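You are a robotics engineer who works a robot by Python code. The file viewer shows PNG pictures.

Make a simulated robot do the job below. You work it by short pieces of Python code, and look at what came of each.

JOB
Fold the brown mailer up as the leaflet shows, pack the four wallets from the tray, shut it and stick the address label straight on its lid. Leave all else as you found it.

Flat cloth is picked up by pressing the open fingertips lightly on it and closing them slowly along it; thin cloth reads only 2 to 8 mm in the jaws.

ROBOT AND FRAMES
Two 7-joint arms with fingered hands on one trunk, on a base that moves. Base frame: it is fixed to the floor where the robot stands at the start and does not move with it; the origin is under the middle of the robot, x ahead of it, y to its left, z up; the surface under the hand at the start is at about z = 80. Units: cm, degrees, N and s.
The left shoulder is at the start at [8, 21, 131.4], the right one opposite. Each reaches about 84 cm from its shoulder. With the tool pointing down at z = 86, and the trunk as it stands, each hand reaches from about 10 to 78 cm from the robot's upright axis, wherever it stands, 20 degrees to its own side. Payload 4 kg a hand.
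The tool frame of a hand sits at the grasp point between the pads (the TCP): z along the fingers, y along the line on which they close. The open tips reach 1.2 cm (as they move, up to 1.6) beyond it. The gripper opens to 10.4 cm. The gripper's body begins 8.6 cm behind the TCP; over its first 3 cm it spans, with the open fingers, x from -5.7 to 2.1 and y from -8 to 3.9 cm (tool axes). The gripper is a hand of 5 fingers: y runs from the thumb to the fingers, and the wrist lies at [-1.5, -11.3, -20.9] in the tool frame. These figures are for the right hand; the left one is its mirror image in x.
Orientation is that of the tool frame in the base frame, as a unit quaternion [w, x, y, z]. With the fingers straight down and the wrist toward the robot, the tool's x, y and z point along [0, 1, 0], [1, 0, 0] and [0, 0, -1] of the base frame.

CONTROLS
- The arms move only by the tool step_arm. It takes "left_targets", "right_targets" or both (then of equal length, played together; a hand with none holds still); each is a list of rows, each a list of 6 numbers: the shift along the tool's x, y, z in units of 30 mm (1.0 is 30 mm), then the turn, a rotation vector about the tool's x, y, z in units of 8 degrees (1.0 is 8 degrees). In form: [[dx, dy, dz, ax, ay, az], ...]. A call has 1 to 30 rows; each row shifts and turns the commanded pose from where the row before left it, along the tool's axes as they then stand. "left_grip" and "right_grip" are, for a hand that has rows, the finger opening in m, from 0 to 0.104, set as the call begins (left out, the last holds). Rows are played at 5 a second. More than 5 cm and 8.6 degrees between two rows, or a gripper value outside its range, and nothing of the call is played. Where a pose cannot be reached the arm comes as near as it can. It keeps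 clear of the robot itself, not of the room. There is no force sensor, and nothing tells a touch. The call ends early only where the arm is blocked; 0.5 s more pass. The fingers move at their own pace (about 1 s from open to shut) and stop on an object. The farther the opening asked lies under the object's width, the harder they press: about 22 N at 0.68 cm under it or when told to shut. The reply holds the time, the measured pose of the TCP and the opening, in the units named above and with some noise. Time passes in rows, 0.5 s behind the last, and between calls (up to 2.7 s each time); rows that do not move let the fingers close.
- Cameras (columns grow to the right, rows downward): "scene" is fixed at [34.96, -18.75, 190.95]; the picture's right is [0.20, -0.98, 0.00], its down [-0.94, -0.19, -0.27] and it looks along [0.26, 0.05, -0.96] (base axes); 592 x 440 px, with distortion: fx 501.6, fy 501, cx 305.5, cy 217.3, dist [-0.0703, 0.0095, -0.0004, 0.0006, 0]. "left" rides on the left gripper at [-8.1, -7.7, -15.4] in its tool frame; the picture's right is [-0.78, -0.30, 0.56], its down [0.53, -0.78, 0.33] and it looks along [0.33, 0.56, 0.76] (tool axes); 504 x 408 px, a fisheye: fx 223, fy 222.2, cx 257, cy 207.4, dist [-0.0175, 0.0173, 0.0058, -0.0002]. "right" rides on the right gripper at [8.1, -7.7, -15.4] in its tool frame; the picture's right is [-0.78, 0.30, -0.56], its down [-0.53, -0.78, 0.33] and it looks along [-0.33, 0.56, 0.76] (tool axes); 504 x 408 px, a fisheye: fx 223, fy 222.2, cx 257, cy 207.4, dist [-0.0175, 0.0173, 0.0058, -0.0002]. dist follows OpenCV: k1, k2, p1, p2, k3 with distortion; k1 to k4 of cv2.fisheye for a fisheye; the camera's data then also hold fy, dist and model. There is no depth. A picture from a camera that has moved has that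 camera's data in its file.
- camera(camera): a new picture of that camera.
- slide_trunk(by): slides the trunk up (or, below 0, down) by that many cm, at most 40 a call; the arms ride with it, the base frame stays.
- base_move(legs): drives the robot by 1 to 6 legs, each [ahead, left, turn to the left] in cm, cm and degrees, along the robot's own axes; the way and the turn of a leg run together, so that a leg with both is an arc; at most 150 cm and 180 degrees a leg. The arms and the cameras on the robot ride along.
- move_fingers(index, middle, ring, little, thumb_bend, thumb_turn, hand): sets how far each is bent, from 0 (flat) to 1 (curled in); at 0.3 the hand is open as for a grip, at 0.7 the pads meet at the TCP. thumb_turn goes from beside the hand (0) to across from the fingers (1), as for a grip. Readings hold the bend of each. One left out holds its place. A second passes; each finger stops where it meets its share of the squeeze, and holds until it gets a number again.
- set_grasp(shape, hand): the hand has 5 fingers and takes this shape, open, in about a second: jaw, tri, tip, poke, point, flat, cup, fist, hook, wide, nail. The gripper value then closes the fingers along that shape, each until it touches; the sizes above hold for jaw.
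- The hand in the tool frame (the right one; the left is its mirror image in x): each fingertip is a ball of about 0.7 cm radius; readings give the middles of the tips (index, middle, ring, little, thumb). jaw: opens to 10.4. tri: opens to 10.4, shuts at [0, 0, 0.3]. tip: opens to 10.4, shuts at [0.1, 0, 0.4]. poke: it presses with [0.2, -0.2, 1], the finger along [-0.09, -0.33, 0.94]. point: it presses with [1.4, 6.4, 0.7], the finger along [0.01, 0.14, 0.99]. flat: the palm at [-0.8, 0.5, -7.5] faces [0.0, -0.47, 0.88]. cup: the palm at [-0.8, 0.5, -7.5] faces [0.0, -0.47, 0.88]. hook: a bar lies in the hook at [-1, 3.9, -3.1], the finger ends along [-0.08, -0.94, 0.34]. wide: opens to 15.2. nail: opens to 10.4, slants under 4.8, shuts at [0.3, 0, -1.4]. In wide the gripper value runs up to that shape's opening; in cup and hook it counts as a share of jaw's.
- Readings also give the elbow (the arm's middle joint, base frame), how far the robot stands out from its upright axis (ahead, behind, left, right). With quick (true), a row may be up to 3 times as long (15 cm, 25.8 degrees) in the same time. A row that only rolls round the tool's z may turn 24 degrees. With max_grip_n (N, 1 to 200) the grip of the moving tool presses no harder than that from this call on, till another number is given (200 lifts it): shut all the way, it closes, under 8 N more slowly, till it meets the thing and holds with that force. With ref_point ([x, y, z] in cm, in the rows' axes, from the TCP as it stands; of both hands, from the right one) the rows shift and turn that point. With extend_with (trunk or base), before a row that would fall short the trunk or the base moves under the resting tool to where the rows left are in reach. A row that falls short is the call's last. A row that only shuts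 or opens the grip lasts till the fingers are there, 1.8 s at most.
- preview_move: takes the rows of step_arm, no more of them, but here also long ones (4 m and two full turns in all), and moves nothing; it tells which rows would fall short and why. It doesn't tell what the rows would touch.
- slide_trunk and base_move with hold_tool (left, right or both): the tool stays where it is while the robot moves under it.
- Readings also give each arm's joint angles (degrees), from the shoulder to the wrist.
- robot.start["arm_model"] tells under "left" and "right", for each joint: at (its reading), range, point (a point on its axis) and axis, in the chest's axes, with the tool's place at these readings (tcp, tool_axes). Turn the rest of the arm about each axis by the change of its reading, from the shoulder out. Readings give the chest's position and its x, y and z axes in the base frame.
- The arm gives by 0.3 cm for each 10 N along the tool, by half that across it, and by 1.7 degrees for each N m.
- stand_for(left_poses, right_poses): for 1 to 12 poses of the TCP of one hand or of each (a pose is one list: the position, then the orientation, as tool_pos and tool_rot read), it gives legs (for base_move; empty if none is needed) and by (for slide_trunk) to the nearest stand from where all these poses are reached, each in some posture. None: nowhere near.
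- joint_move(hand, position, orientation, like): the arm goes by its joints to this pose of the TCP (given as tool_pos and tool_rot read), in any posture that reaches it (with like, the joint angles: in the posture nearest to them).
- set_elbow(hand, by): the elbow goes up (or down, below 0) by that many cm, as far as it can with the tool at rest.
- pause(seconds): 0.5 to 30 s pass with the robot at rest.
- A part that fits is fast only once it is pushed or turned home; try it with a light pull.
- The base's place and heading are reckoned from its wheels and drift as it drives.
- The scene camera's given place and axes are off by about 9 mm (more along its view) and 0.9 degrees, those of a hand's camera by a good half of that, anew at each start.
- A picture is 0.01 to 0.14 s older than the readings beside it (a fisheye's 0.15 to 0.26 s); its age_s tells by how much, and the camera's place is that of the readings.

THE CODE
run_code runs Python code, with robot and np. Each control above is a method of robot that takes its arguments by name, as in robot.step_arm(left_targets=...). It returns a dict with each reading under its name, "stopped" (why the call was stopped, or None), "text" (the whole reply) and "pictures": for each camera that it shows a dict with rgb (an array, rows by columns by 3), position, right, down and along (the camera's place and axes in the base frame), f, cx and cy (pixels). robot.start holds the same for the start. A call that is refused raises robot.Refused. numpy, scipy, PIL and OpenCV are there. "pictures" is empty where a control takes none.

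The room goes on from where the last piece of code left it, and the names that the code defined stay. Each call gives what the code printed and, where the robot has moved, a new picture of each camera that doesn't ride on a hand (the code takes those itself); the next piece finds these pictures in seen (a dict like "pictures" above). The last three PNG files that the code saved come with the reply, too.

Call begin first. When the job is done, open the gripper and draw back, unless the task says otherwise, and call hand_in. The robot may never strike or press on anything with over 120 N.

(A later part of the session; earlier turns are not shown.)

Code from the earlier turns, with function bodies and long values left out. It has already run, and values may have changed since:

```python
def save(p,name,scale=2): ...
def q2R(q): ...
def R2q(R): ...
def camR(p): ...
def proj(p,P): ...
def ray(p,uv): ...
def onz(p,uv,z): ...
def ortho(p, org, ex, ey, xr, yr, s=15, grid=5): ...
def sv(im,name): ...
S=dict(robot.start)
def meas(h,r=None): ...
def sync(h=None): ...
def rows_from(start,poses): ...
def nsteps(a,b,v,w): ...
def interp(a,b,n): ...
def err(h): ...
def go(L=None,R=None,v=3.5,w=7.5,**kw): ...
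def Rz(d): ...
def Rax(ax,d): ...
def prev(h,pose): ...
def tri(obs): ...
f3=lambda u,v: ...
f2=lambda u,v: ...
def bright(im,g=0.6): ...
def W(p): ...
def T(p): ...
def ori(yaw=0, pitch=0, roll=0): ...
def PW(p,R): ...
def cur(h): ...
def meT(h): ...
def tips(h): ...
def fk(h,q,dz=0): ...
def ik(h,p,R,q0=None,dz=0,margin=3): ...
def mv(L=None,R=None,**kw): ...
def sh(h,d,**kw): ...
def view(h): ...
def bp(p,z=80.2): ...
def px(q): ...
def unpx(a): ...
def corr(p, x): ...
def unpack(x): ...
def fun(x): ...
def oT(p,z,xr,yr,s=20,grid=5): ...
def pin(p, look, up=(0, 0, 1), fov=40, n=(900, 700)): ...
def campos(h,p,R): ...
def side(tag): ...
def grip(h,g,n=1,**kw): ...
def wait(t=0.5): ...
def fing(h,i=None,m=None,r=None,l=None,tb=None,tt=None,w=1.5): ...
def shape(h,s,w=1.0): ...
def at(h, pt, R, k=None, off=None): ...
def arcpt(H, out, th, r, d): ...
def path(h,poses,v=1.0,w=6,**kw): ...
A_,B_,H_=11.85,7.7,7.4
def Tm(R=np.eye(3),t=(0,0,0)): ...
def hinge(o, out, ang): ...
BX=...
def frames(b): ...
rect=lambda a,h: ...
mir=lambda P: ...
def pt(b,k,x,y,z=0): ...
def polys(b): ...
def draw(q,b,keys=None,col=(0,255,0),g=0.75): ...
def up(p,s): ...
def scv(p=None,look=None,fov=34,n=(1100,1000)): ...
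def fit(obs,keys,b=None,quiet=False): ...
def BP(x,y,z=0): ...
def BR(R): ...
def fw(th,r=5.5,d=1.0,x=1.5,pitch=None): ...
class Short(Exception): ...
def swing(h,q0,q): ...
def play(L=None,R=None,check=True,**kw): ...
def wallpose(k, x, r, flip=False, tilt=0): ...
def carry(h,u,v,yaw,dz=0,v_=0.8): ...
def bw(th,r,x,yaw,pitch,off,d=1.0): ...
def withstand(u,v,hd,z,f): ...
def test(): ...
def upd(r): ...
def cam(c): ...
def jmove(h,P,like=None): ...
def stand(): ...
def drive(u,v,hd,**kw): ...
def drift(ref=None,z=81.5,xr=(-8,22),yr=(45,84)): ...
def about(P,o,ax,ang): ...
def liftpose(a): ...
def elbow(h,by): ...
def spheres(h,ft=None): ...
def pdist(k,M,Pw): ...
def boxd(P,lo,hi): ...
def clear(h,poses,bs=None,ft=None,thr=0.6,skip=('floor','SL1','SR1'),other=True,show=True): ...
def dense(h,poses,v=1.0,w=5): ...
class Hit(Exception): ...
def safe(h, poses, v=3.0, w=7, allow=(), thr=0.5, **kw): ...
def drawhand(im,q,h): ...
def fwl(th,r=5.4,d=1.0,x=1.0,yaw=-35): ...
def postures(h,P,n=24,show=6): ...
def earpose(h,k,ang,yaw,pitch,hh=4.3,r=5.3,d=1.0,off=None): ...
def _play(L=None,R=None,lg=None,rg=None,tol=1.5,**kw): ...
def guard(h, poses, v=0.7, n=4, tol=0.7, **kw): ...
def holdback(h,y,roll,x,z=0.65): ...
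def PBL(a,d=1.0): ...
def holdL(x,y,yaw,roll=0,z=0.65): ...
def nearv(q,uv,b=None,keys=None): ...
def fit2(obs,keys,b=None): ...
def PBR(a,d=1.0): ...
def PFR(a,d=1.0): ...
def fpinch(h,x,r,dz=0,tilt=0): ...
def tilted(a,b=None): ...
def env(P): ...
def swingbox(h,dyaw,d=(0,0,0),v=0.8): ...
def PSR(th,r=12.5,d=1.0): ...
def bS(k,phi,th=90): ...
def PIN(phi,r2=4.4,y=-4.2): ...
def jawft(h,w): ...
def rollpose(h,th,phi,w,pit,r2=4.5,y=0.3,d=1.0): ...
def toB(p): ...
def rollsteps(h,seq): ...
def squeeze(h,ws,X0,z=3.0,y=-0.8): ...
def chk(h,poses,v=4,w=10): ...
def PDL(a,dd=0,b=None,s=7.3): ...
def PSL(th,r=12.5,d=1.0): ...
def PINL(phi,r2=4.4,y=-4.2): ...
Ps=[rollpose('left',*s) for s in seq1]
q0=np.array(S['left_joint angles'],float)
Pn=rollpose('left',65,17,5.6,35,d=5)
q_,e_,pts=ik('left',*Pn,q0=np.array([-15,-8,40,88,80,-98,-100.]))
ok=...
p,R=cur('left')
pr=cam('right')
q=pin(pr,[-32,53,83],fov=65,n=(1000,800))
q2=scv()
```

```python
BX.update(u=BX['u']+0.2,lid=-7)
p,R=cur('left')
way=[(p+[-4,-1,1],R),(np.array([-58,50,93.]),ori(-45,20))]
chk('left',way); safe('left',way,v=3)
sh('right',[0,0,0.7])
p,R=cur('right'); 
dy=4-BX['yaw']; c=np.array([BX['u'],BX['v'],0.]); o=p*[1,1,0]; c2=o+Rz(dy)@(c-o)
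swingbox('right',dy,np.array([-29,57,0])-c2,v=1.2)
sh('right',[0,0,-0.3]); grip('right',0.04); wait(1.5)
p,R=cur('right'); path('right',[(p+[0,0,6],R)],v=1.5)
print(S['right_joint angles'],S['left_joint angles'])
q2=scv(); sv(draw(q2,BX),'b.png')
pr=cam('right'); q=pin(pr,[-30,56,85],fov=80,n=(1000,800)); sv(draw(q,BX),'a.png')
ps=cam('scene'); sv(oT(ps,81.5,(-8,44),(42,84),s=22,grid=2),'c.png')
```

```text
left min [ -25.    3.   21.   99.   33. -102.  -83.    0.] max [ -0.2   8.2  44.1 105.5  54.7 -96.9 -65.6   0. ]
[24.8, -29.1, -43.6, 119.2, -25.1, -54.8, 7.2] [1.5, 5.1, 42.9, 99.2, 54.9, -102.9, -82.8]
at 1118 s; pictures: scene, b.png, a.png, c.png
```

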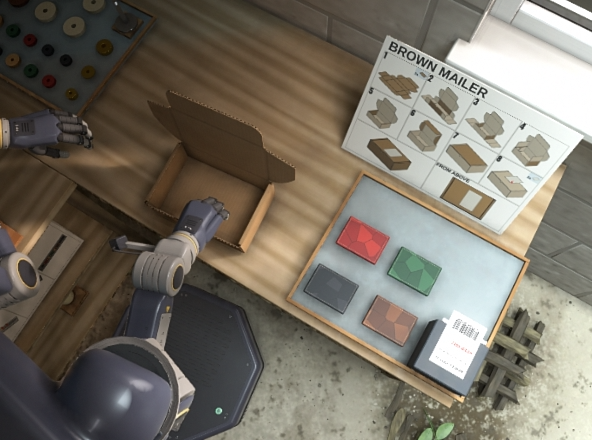

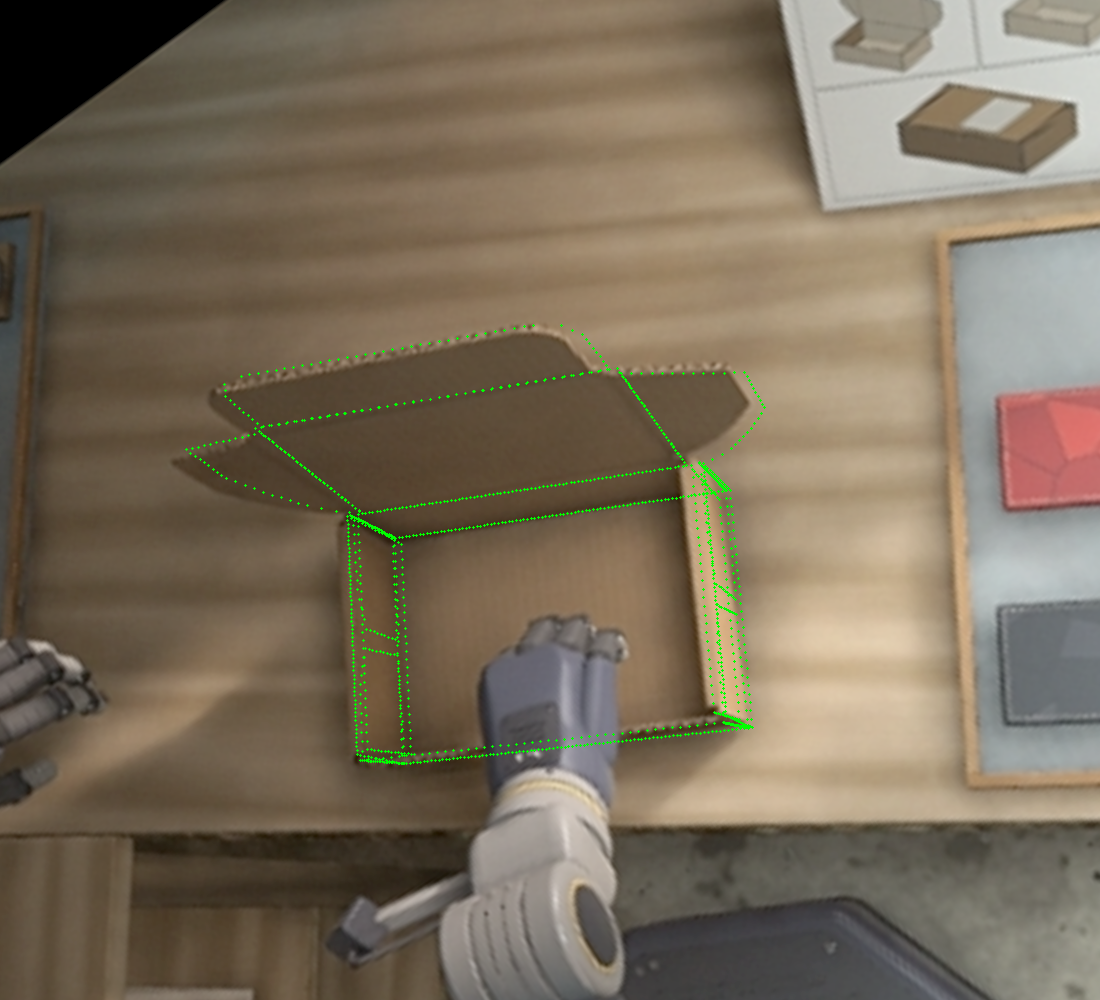

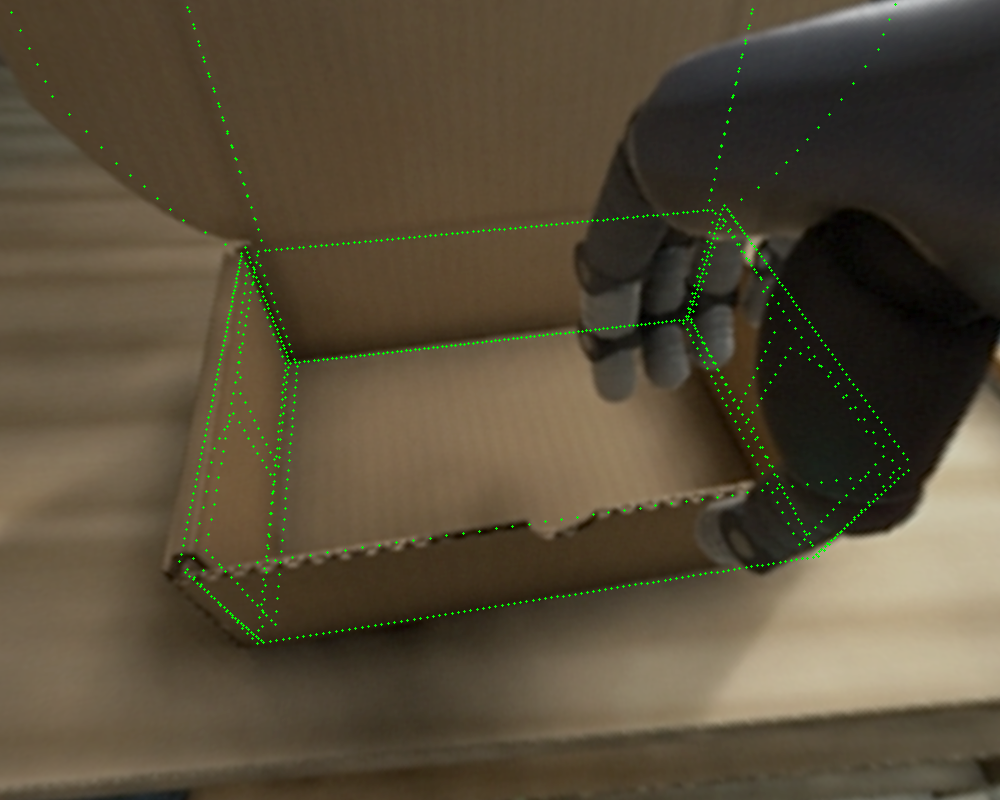

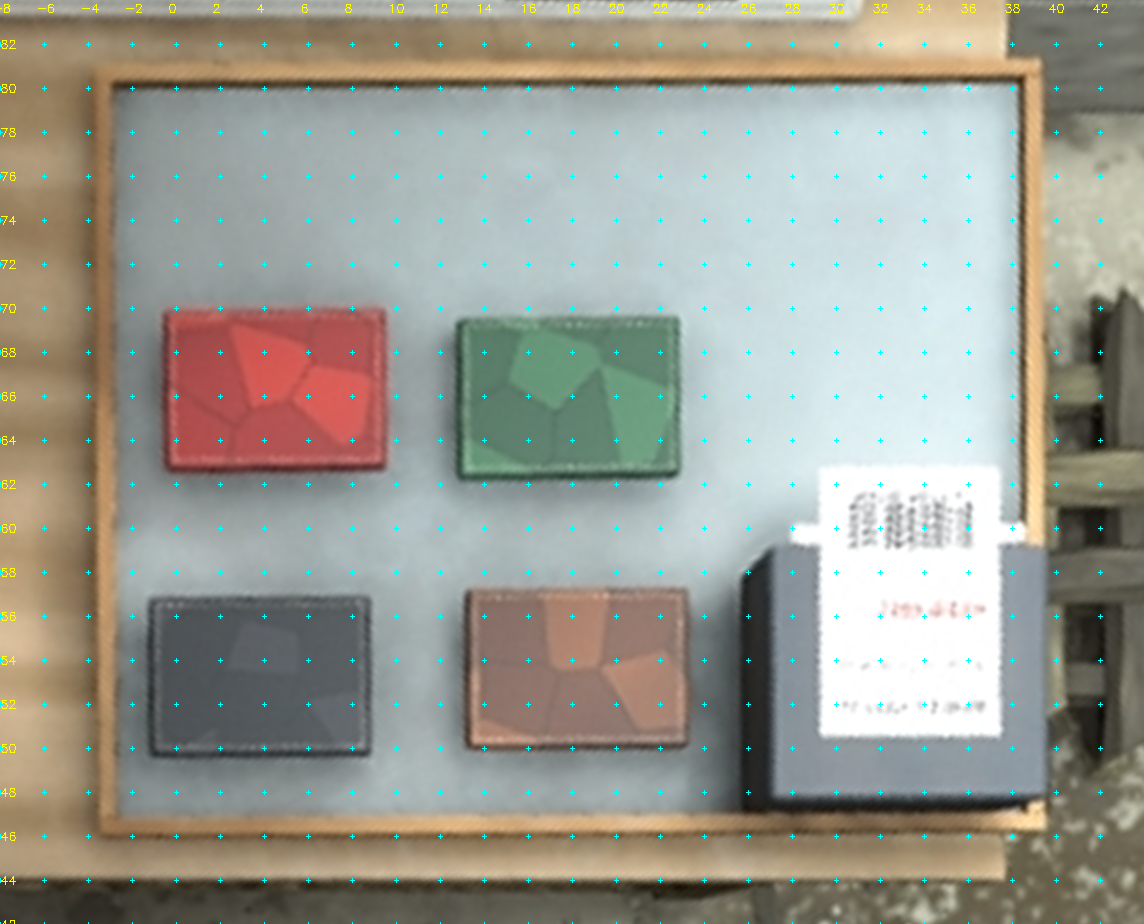

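```python
BX.update(u=BX['u']-0.45,yaw=4.3)
WAL={'black':(3.85,53.3),'brown':(18.25,53.65),'red':(4.5,66.3),'green':(17.85,65.9)}
p,R=cur('right')
way=[(p+[4,0,2],R),(np.array([3.85,53.3,91.]),ori(0,0))]
chk('right',way); safe('right',way,v=3)
shape('right','tri',0); grip('right',0.088); wait(2)
print(S['right_fingertips'],S['right_joint angles'])
pr=cam('right'); sv(oT(pr,81.5,(-6,28),(44,74),s=30,grid=2),'a.png')
ps=cam('scene'); sv(oT(ps,81.5,(-6,28),(44,74),s=30,grid=2),'c.png')
q=pin(pr,[4,54,81],fov=60,n=(1000,800)); sv(bright(q['rgb'],0.7),'b.png'); print(T(pr['position']),T(ps['position']))
```

```text
right min [ 23. -30. -39. 115. -20. -78. -36.   0.] max [ 38.2  -6.6   6.5 127.3  22.7 -56.7   1.8   0. ]
[[0.88, 5.13, 0.42], [-0.91, 5.11, 0.4], [-2.46, -0.77, -5.43], [-3.62, -0.76, -6.07], [0.05, -5.28, 0.3]] [35.0, -7.6, 10.0, 115.8, 23.7, -78.1, -36.1]
[ -4.03210317  46.16341754 105.65323689] [  6.61874087  38.75052194 191.42615593]
at 1125 s; pictures: scene, a.png, c.png, b.png
```

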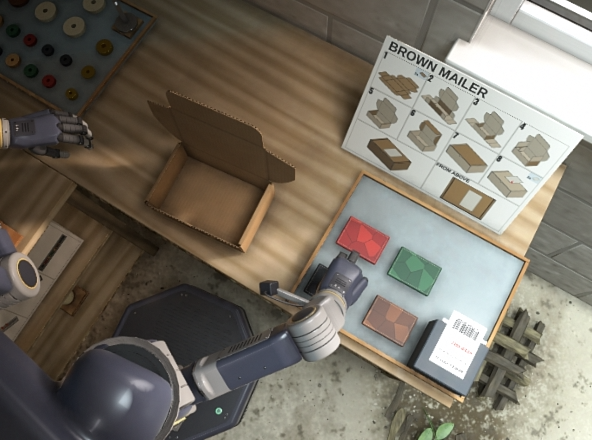

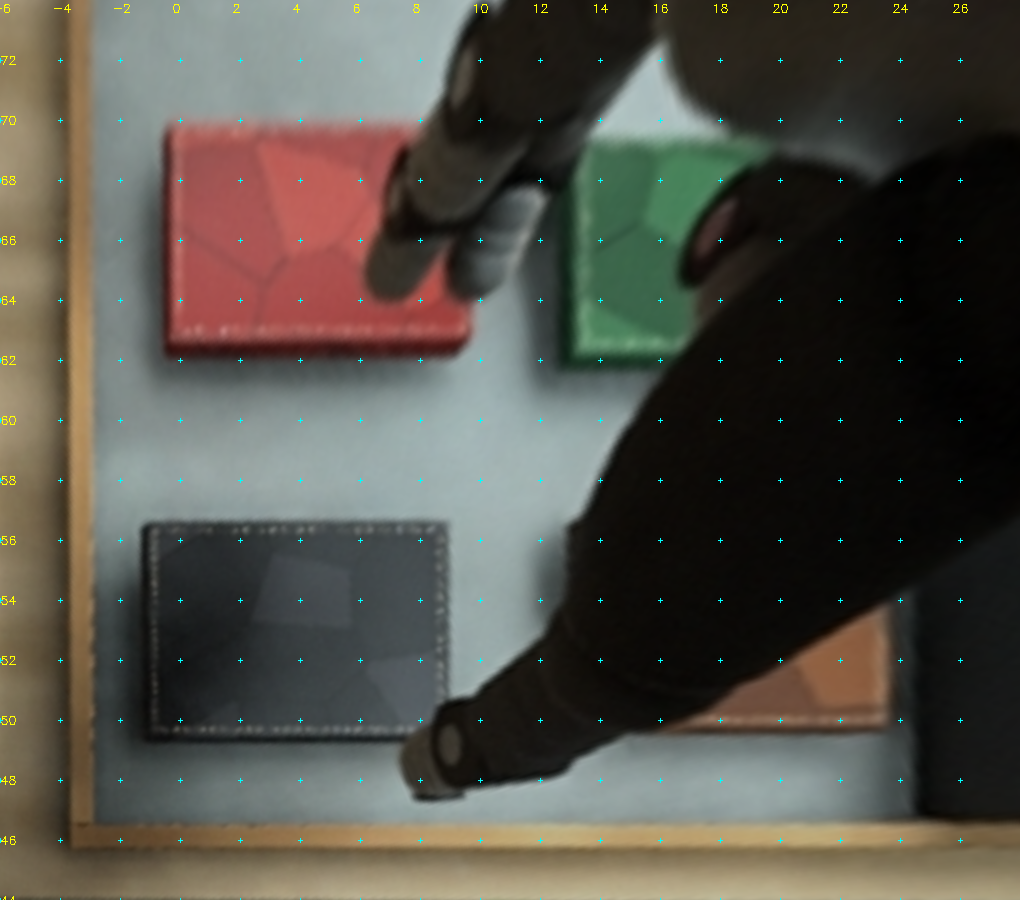

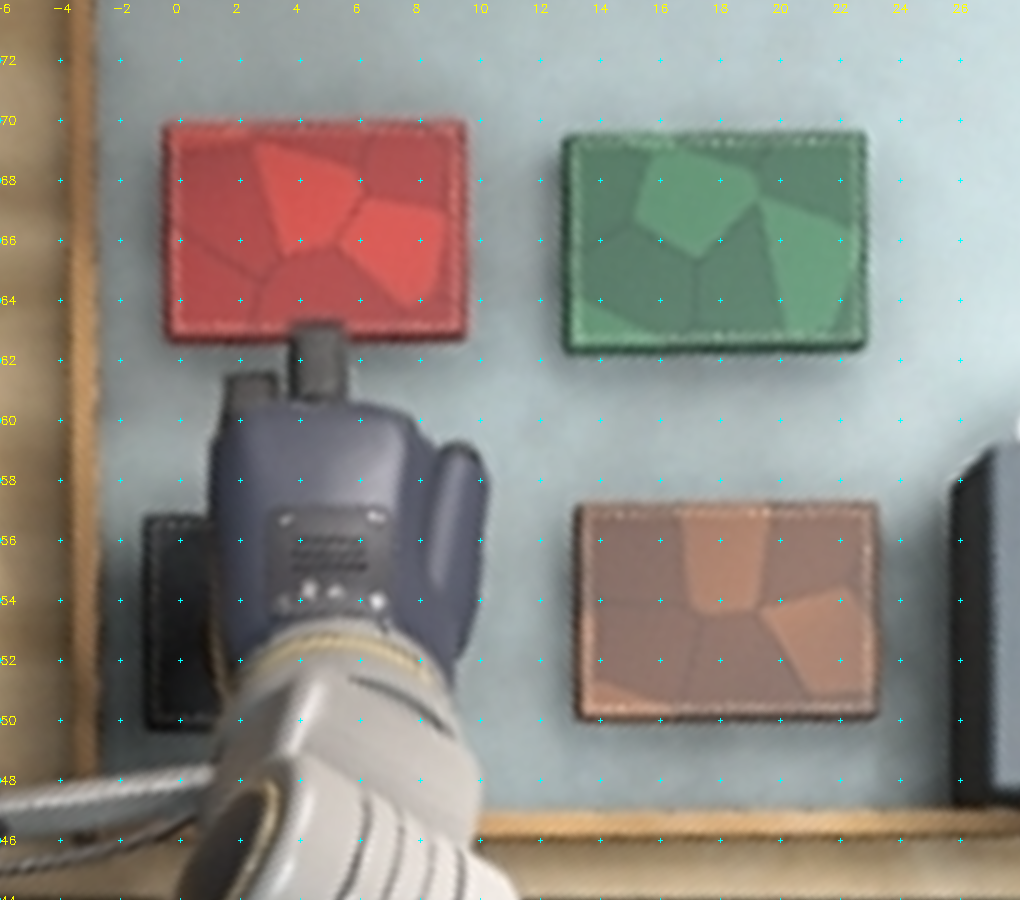

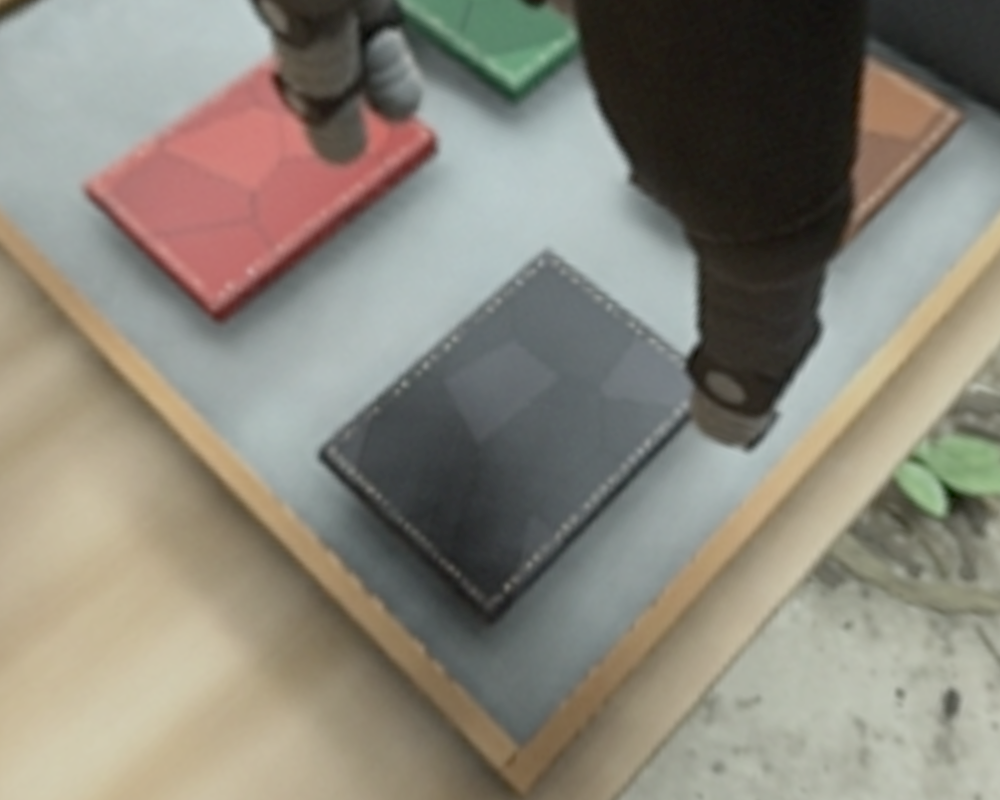

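```python
WAL={'black':(3.8,53.1),'brown':(18.25,53.45),'red':(4.55,66.15),'green':(17.9,65.75)}
u,v=WAL['black']; Rw=ori(0.3,0)
path('right',[(np.array([u,v,84.]),Rw)],v=2); path('right',[(np.array([u,v,82.3]),Rw)],v=0.6)
for z in (82.0,81.8,81.6,81.4,81.2):
    mv(R=(np.array([u,v,z]),Rw),v=0.3); e=err('right'); print(z,e)
    if e[0][2]>0.2: break
pr=cam('right'); q=pin(pr,[4,53,81],fov=60,n=(1000,800)); sv(bright(q['rgb'],0.7),'b.png'); print(tips('right').round(2))
```

```text
82.0 (array([ 0.28,  0.  , -0.07]), array([ 0.1, -0.3, -0.3]))
81.8 (array([ 0.13, -0.12,  0.01]), array([ 0.1, -0.3, -0.3]))
81.6 (array([ 0.16, -0.05,  0.14]), array([-0.1, -0.5, -0.2]))
81.4 (array([ 0.19, -0.03,  0.25]), array([-0.2, -0.9, -0.4]))
[[ 2.89 58.43 81.31]
 [ 4.7  58.32 81.44]
 [ 6.23 52.43 87.06]
 [ 7.39 52.43 87.7 ]
 [ 3.7  48.01 81.27]]
at 1130 s; pictures: scene, b.png
```

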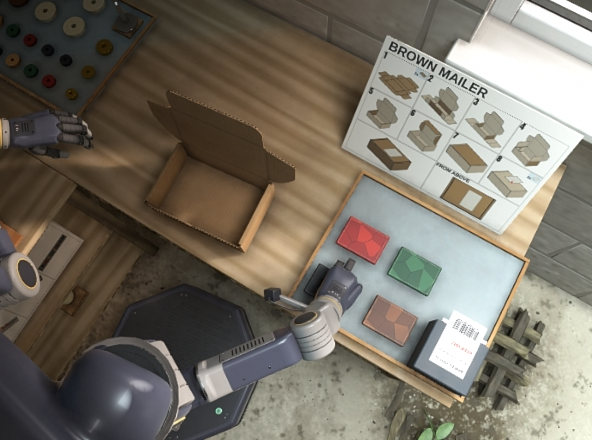

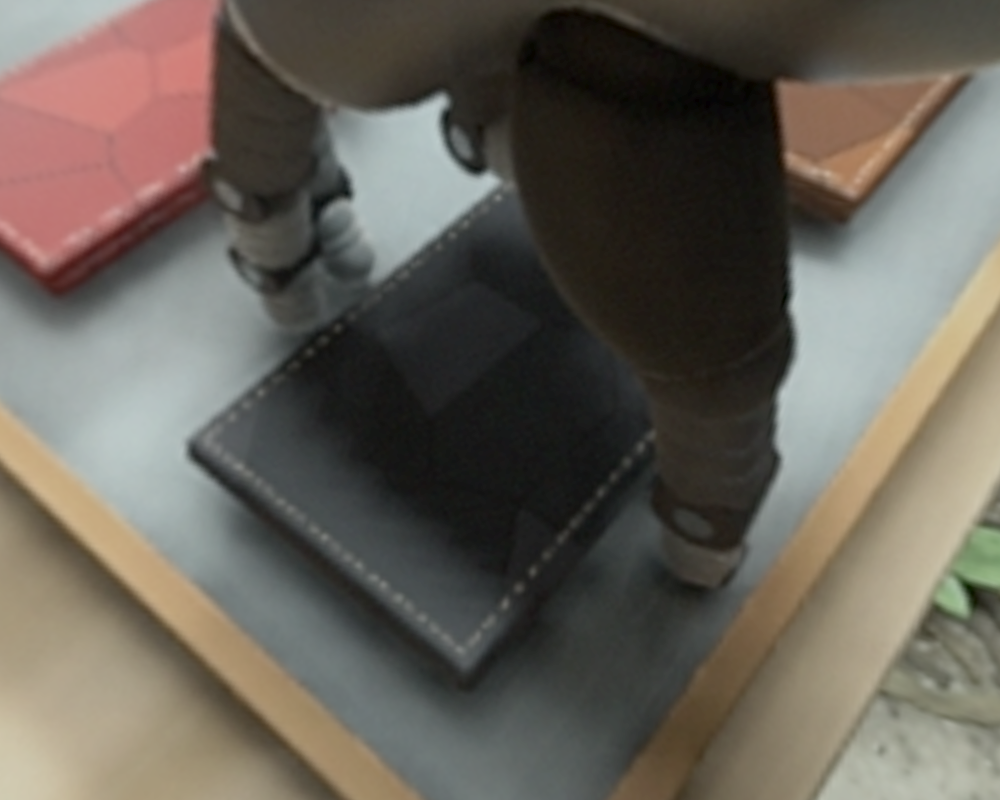

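```python
mv(R=(np.array([u,v,81.72]),Rw),v=0.3)
grip('right',0.0,max_grip_n=14); wait(1.2)
ft=np.array(S['right_fingertips']); print(ft.round(2),err('right'))
path('right',[(np.array([u,v,84.]),Rw)],v=0.7); wait(0.5)
ft=np.array(S['right_fingertips']); print(ft.round(2))
pr=cam('right'); q=pin(pr,[u,v,83],fov=60,n=(1000,800)); sv(bright(q['rgb'],0.7),'b.png')
q2=scv(); sv(draw(q2,BX),'a.png')
```

```text
[[ 0.77  3.92  0.39]
 [-0.92  3.89  0.43]
 [-2.5  -0.73 -6.24]
 [-3.57 -0.72 -6.81]
 [ 0.   -4.26  0.34]] (array([ 0.03, -0.04,  0.01]), array([ 0.1, -0.3, -0.3]))
[[ 0.87  3.91  0.4 ]
 [-0.71  3.91  0.41]
 [-2.48 -0.38 -6.63]
 [-3.75 -0.47 -7.04]
 [ 0.   -4.26  0.34]]
at 1135 s; pictures: scene, b.png, a.png
```

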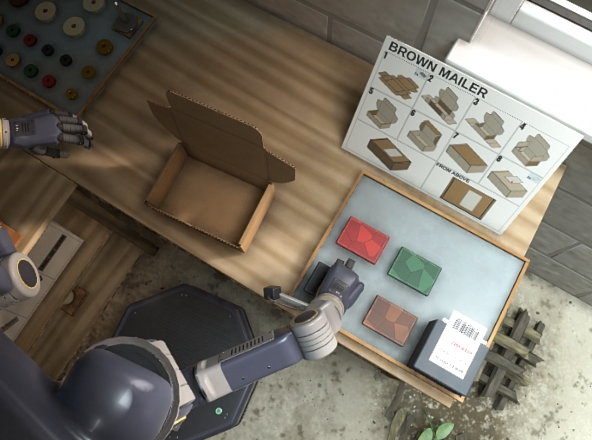

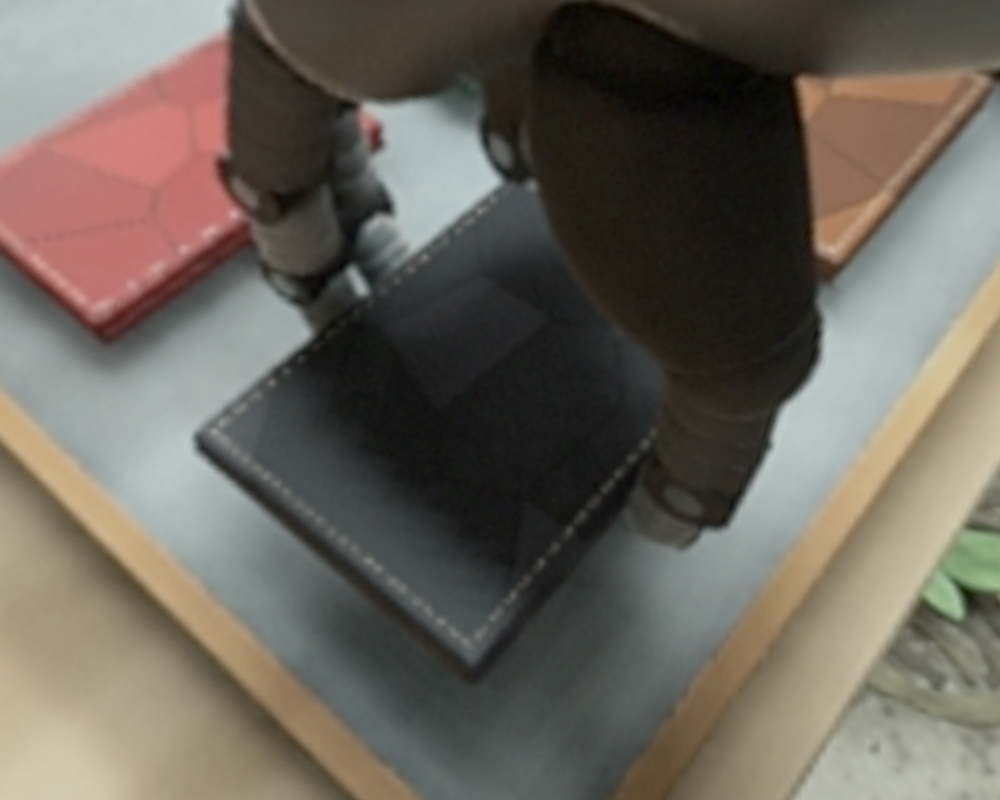

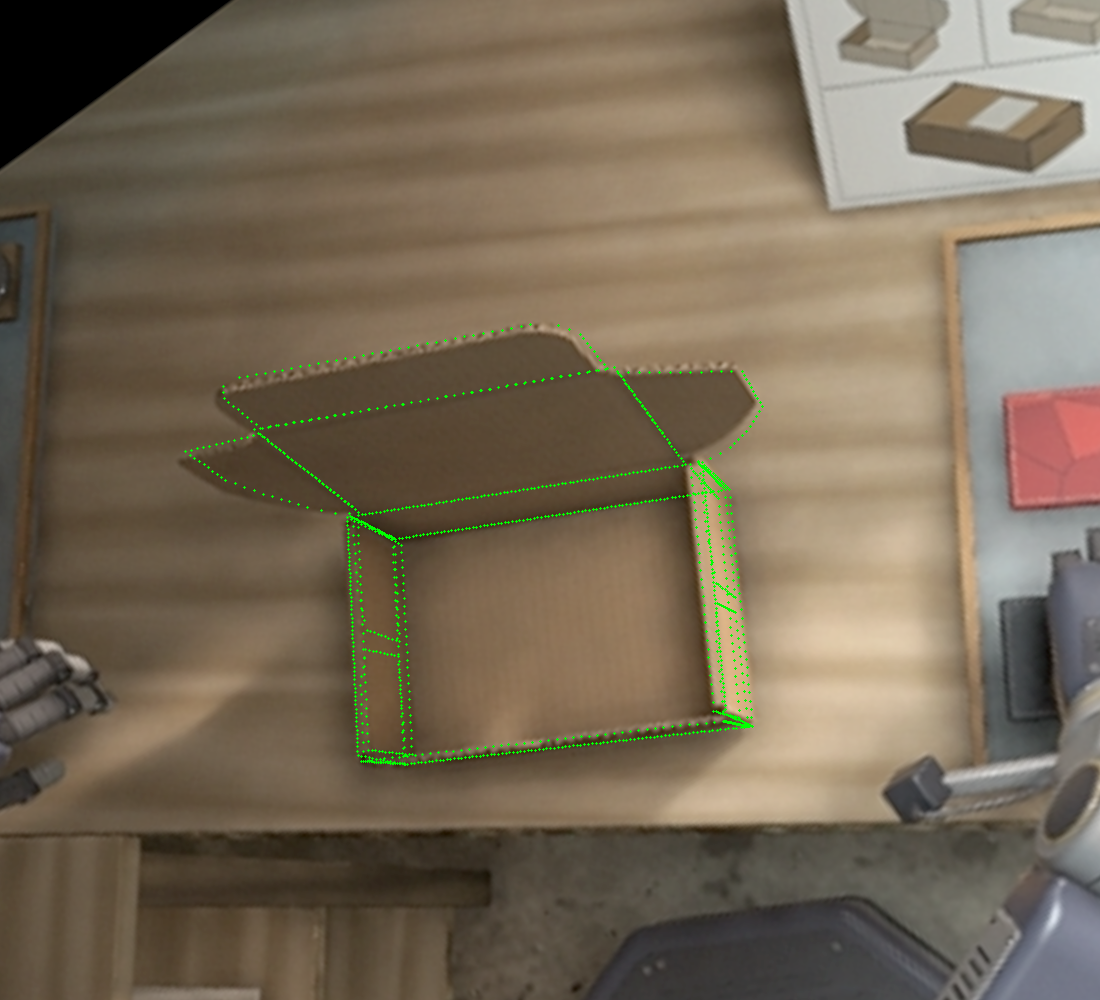

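```python
def place(n,x=0,y=0.1):
    Rb=BR(ori(0.3,0)); zz=1.42+1.2*n
    p,R=cur('right')
    way=[(np.array([p[0],p[1],91.5]),R),(BP(x+14,y-2,12),Rb),(BP(x,y,11.5),Rb),(BP(x,y,zz+1.5),Rb)]
    safe('right',way,v=2.5,thr=0.3)
    for dz in (0.7,0.35,0.1,-0.1,-0.3):
        mv(R=(BP(x,y,zz+dz),Rb),v=0.4); e=err('right'); print(dz,e)
        if e[0][2]>0.13: break
    grip('right',0.08); wait(1.2)
    print(np.array(S['right_fingertips'])[:,1])
    p,R=cur('right'); path('right',[(p+[0,0,2],R)],v=0.8); safe('right',[(BP(x,y-0.5,11),Rb)],v=2.5,thr=0.1)
place(0)
pr=cam('right'); q=pin(pr,BP(0,0,1),fov=70,n=(1000,800)); sv(bright(q['rgb'],0.7),'b.png'); print(S['right_joint angles'])
```

```text
0.7 (array([ 0.22, -0.27,  0.07]), array([ 0. , -0.4, -0.3]))
0.35 (array([ 0.19, -0.25,  0.16]), array([ 0. , -0.3, -0.3]))
[ 4.78  4.69 -0.72 -0.76 -4.87]
[1.1, 5.1, -37.4, 105.2, -19.9, -79.7, 38.1]
at 1146 s; pictures: scene, b.png
```

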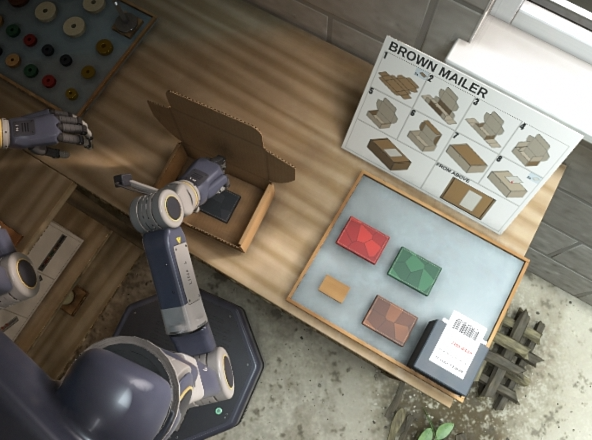

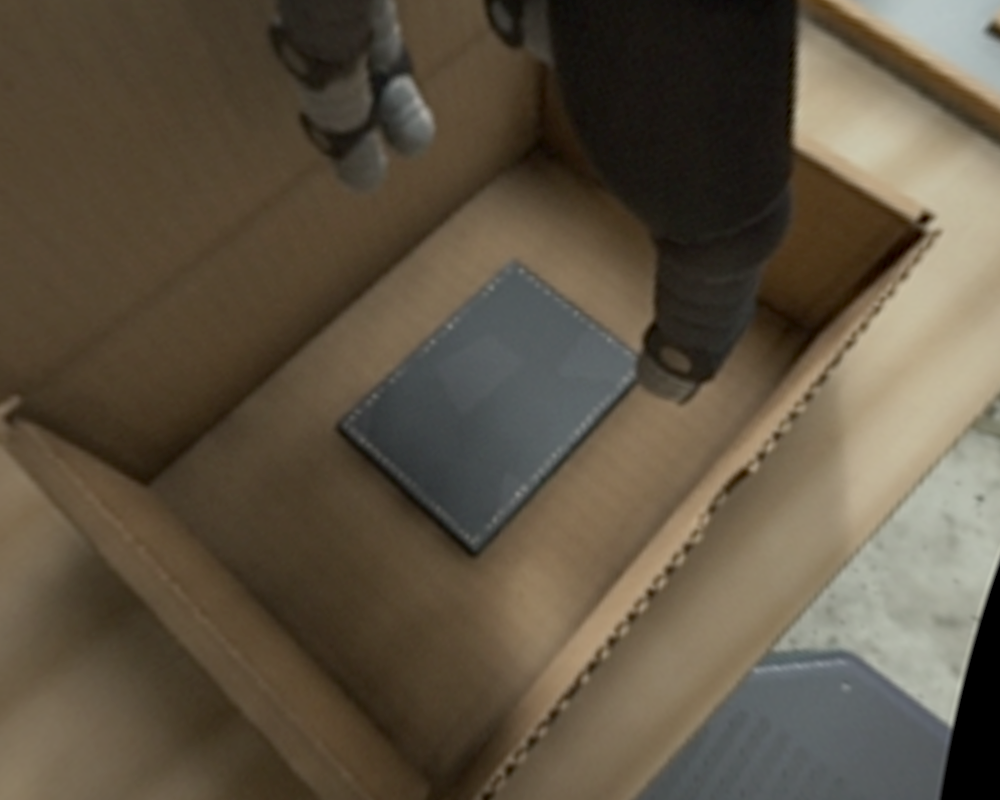

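```python
cs=[(340,428),(516,261),(477,548)]
for z in (80.6,80.9,81.2,81.5):
    P=[toB(T(onz(q,c_,z))) for c_ in cs]; print(z,np.round(P,2)[:,:2].tolist(),np.linalg.norm(P[0]-P[1]).round(2),np.linalg.norm(P[0]-P[2]).round(2))
sv(bright(pin(pr,BP(-4,-2,1),fov=25,n=(1000,800))['rgb'],0.7),'b.png')
ps=cam('scene'); sv(oT(ps,81.5,(-6,28),(44,74),s=30,grid=2),'c.png')
```

```text
80.6 [[-4.8, 3.75], [5.17, 3.92], [-4.54, -3.13]] 9.97 6.88
80.9 [[-4.83, 3.62], [5.02, 3.79], [-4.57, -3.18]] 9.85 6.8
81.2 [[-4.86, 3.49], [4.87, 3.66], [-4.61, -3.22]] 9.74 6.71
81.5 [[-4.9, 3.36], [4.72, 3.53], [-4.64, -3.27]] 9.62 6.63
at 1146 s; pictures: b.png, c.png
```

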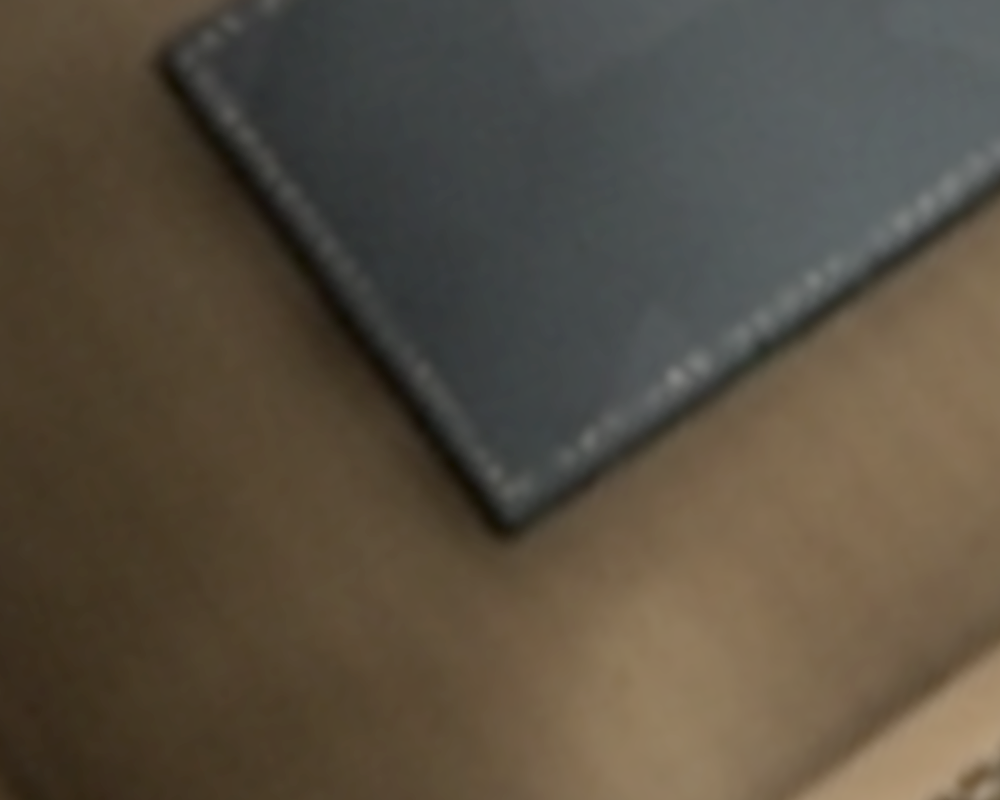

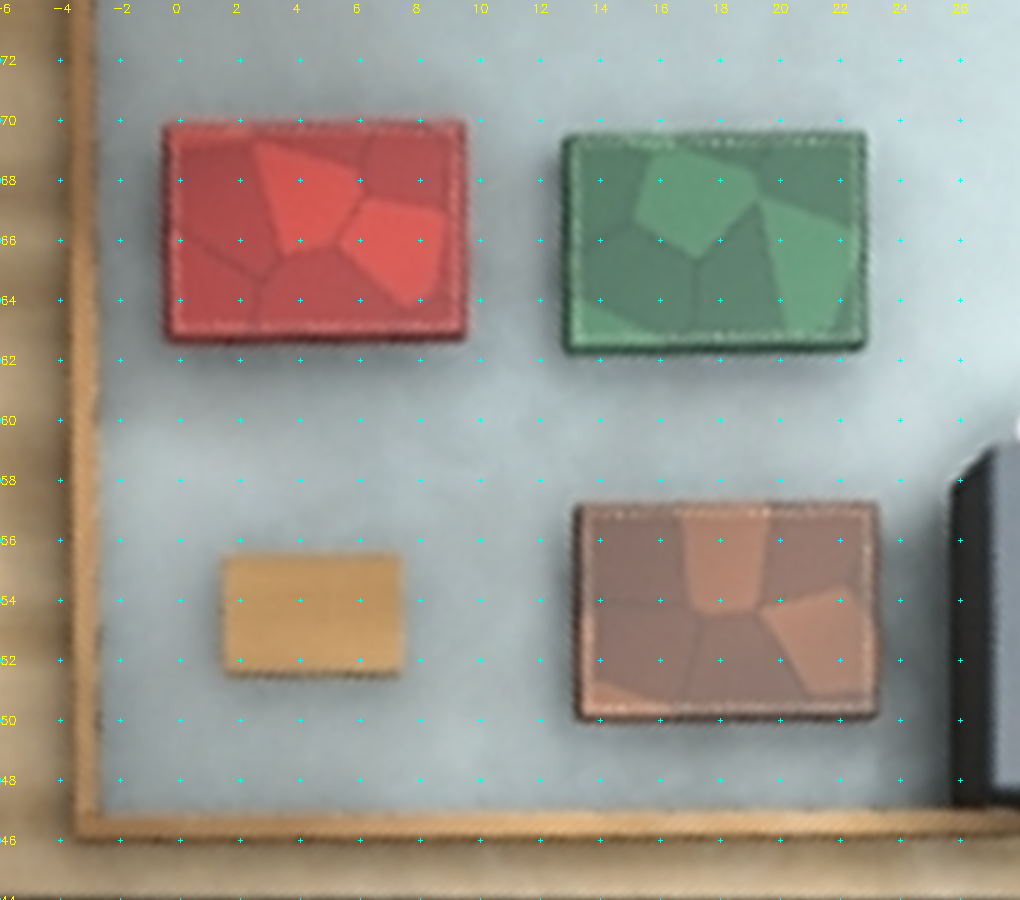

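```python
def pick(name):
    u,v=WAL[name]; p,R=cur('right')
    grip('right',0.088,max_grip_n=200)
    way=[(BP(14,-2,12),ori(2,0)),(np.array([u,v,91.]),Rw),(np.array([u,v,83.5]),Rw)]
    safe('right',way,v=3.0,thr=0.3)
    path('right',[(np.array([u,v,81.75]),Rw)],v=0.5); e=err('right'); print(name,'down',e)
    if e[0][2]>0.35: print('blocked'); return False
    grip('right',0.0,max_grip_n=14); wait(1.2)
    path('right',[(np.array([u,v,84.]),Rw)],v=0.7)
    ft=np.array(S['right_fingertips']); gap=ft[1,1]-ft[4,1]-1.4; print('gap',round(gap,2),ft[:,1])
    return 6.3<gap<7.4
def place(n,x=0,y=0.1):
    Rb=BR(ori(0.3,0)); zz=0.95+0.82*n
    p,R=cur('right')
    way=[(np.array([p[0],p[1],91.5]),R),(BP(x+14,y-2,12),Rb),(BP(x,y,11.5),Rb),(BP(x,y,zz+1.8),Rb)]
    safe('right',way,v=2.5,thr=0.3); e0=err('right')[0][2]
    for dz in (0.7,0.4,0.15,-0.1,-0.3):
        mv(R=(BP(x,y,zz+dz),Rb),v=0.4); e=err('right'); print(dz,e)
        if e[0][2]>0.22: break
    grip('right',0.08); wait(1.2)
    p,R=cur('right'); path('right',[(p+[0,0,2],R)],v=0.8); safe('right',[(BP(x,y-0.5,11),Rb)],v=2.5,thr=0.1)
ok=pick('brown')
pr=cam('right'); sv(bright(pin(pr,cur('right')[0],fov=60,n=(900,700))['rgb'],0.7),'a.png')
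if ok:
    place(1)
    pr=cam('right'); q=pin(pr,BP(0,0,1),fov=60,n=(900,700)); sv(bright(q['rgb'],0.7),'b.png'); print(S['right_joint angles'])
```

```text
brown down (array([-0.01, -0.13,  0.09]), array([ 0. , -0.3, -0.3]))
gap 6.79 [ 3.95  4.13 -0.38 -0.58 -4.06]
0.7 (array([ 0.22, -0.16,  0.08]), array([-0.3, -0.2, -0.4]))
0.4 (array([ 0.26, -0.22,  0.11]), array([-0.3, -0.2, -0.4]))
0.15 (array([ 0.32, -0.29,  0.11]), array([-0.3, -0.2, -0.4]))
-0.1 (array([ 0.18, -0.12,  0.07]), array([-0.3, -0.2, -0.4]))
-0.3 (array([ 0.15, -0.25,  0.23]), array([-0.2, -0.3, -0.4]))
[-1.1, 5.1, -35.9, 105.2, -20.5, -80.2, 38.6]
at 1172 s; pictures: scene, a.png, b.png
```

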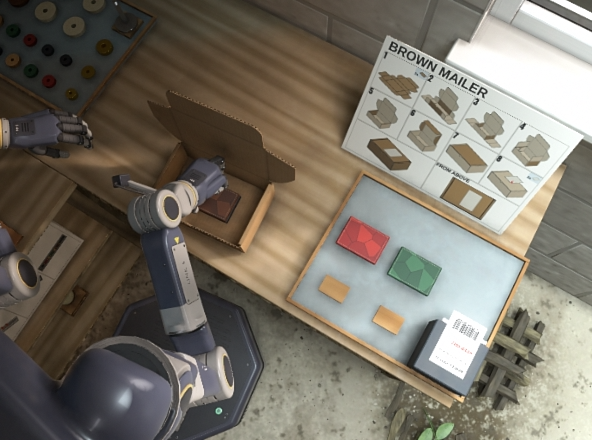

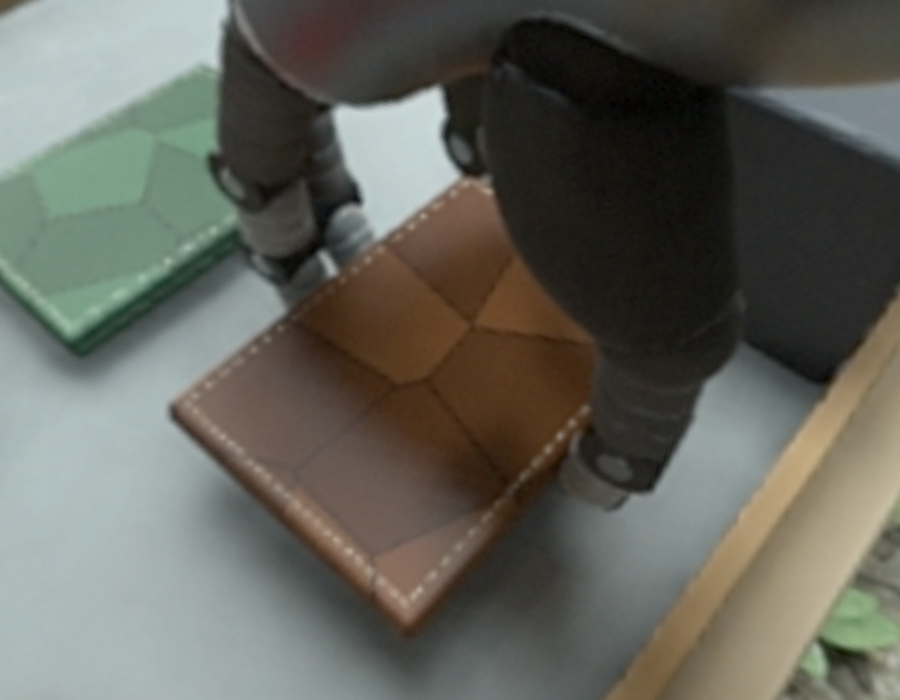

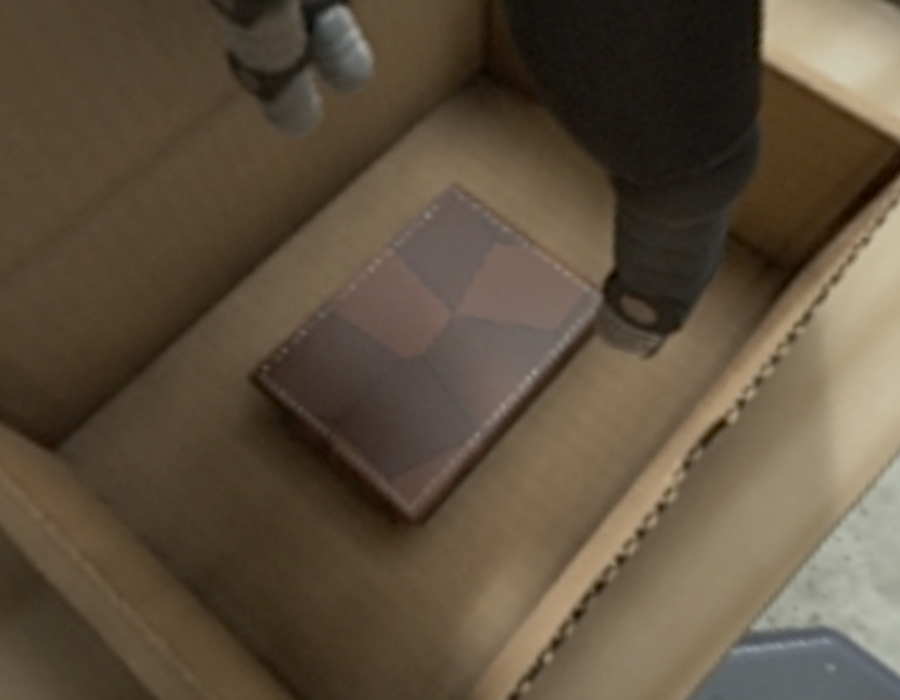

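```python
for n in ('red','green'):
    u,v=WAL[n]; chk('right',[(BP(14,-2,12),ori(2,0)),(np.array([u,v,91.]),Rw),(np.array([u,v,81.7]),Rw)])
ok=pick('red')
pr=cam('right'); sv(bright(pin(pr,cur('right')[0],fov=60,n=(900,700))['rgb'],0.7),'a.png')
if ok:
    place(2)
    pr=cam('right'); q=pin(pr,BP(0,0,1),fov=60,n=(900,700)); sv(bright(q['rgb'],0.7),'b.png'); print(S['right_joint angles'])
```

```text
right min [  3.  -9. -32.  79. -19. -78. -31.   0.] max [ 32.3  15.    0.6 118.8  18.2 -57.8  30.8   0. ]
right min [  3.  -9. -32.  62. -19. -79. -54.   0.] max [ 44.4  28.3   9.2 118.8  25.2 -62.5  30.8   0. ]
red down (array([ 0.16, -0.06,  0.14]), array([0., 0., 0.]))
gap 6.81 [ 3.92  4.02 -0.57 -0.52 -4.19]
0.7 (array([ 0.13, -0.01,  0.19]), array([-0.1, -0.4, -0.1]))
0.4 (array([0.18, 0.13, 0.05]), array([-0. , -0.3, -0.2]))
0.15 (array([ 0.31, -0.08,  0.1 ]), array([-0. , -0.3, -0.2]))
-0.1 (array([ 0.16, -0.12,  0.15]), array([-0.2, -0.5, -0.3]))
-0.3 (array([ 0.23, -0.02,  0.36]), array([-0.2, -0.5, -0.3]))
[-1.6, 5.6, -35.0, 105.1, -20.1, -80.3, 38.2]
at 1194 s; pictures: scene, a.png, b.png
```

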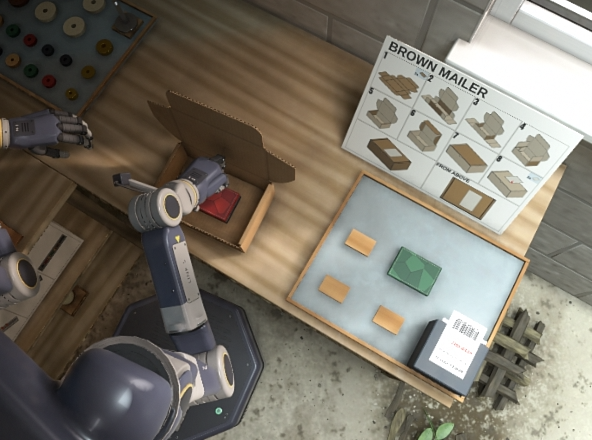

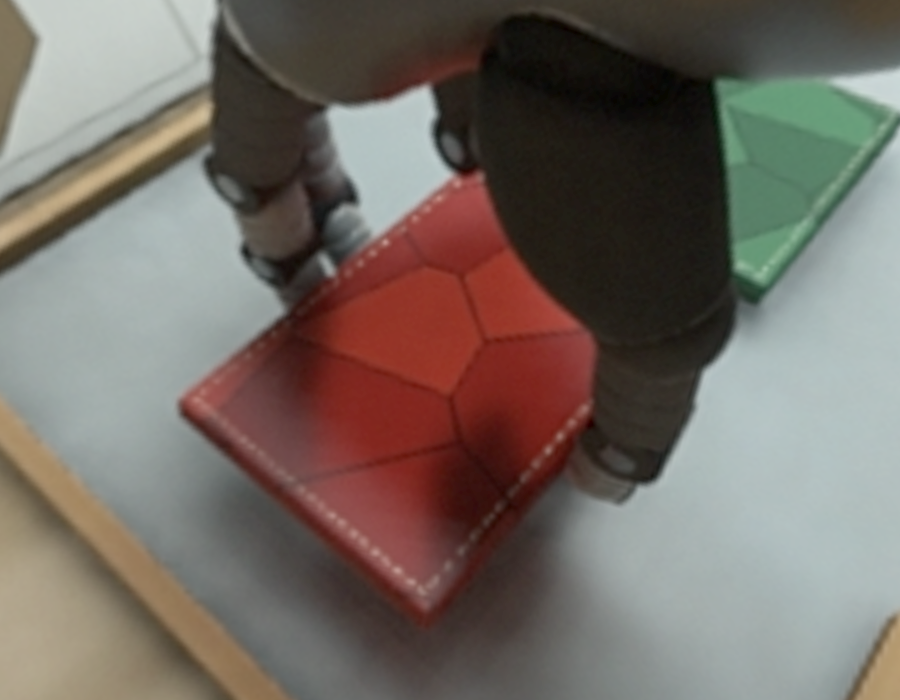

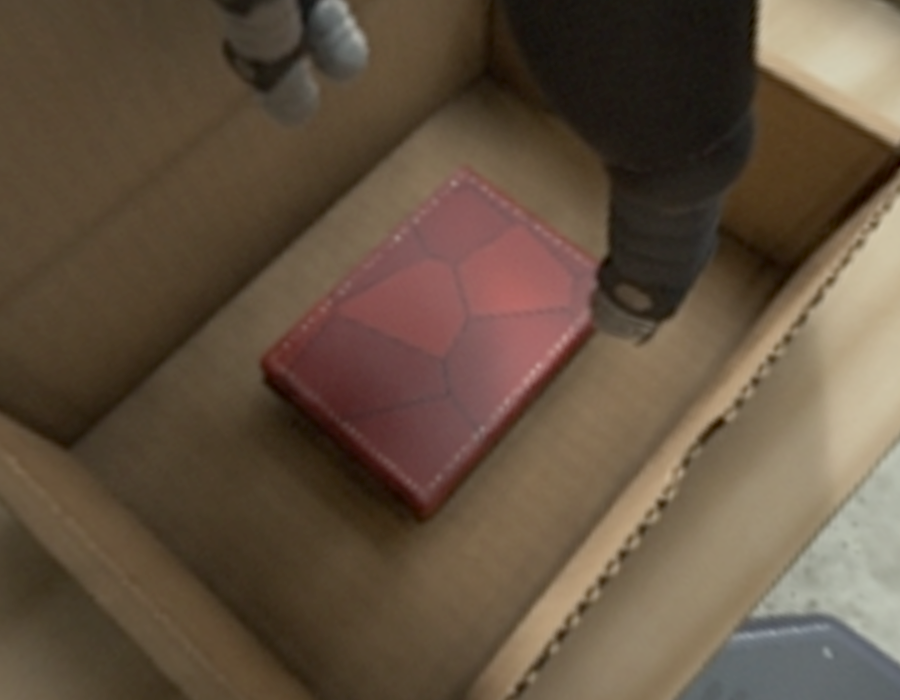

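```python
ok=pick('green')
pr=cam('right'); sv(bright(pin(pr,cur('right')[0],fov=60,n=(900,700))['rgb'],0.7),'a.png')
if ok:
    place(3)
    pr=cam('right'); q=pin(pr,BP(0,0,1),fov=70,n=(900,700)); sv(bright(q['rgb'],0.7),'b.png'); print(S['right_joint angles'])
ps=cam('scene'); sv(bright(pin(ps,[12,92,93],up=(0,0.465,0.885),fov=24,n=(1400,1000))['rgb'],1.2),'c.png')
```

```text
green down (array([ 0.23, -0.12,  0.07]), array([-0.1, -0.2,  0. ]))
gap 6.79 [ 3.97  3.96 -0.5  -0.64 -4.23]
0.7 (array([ 0.09, -0.18,  0.26]), array([ 0.2, -0.1, -0.1]))
[-1.9, 4.4, -34.5, 105.6, -20.7, -79.6, 37.7]
at 1217 s; pictures: scene, a.png, b.png, c.png
```

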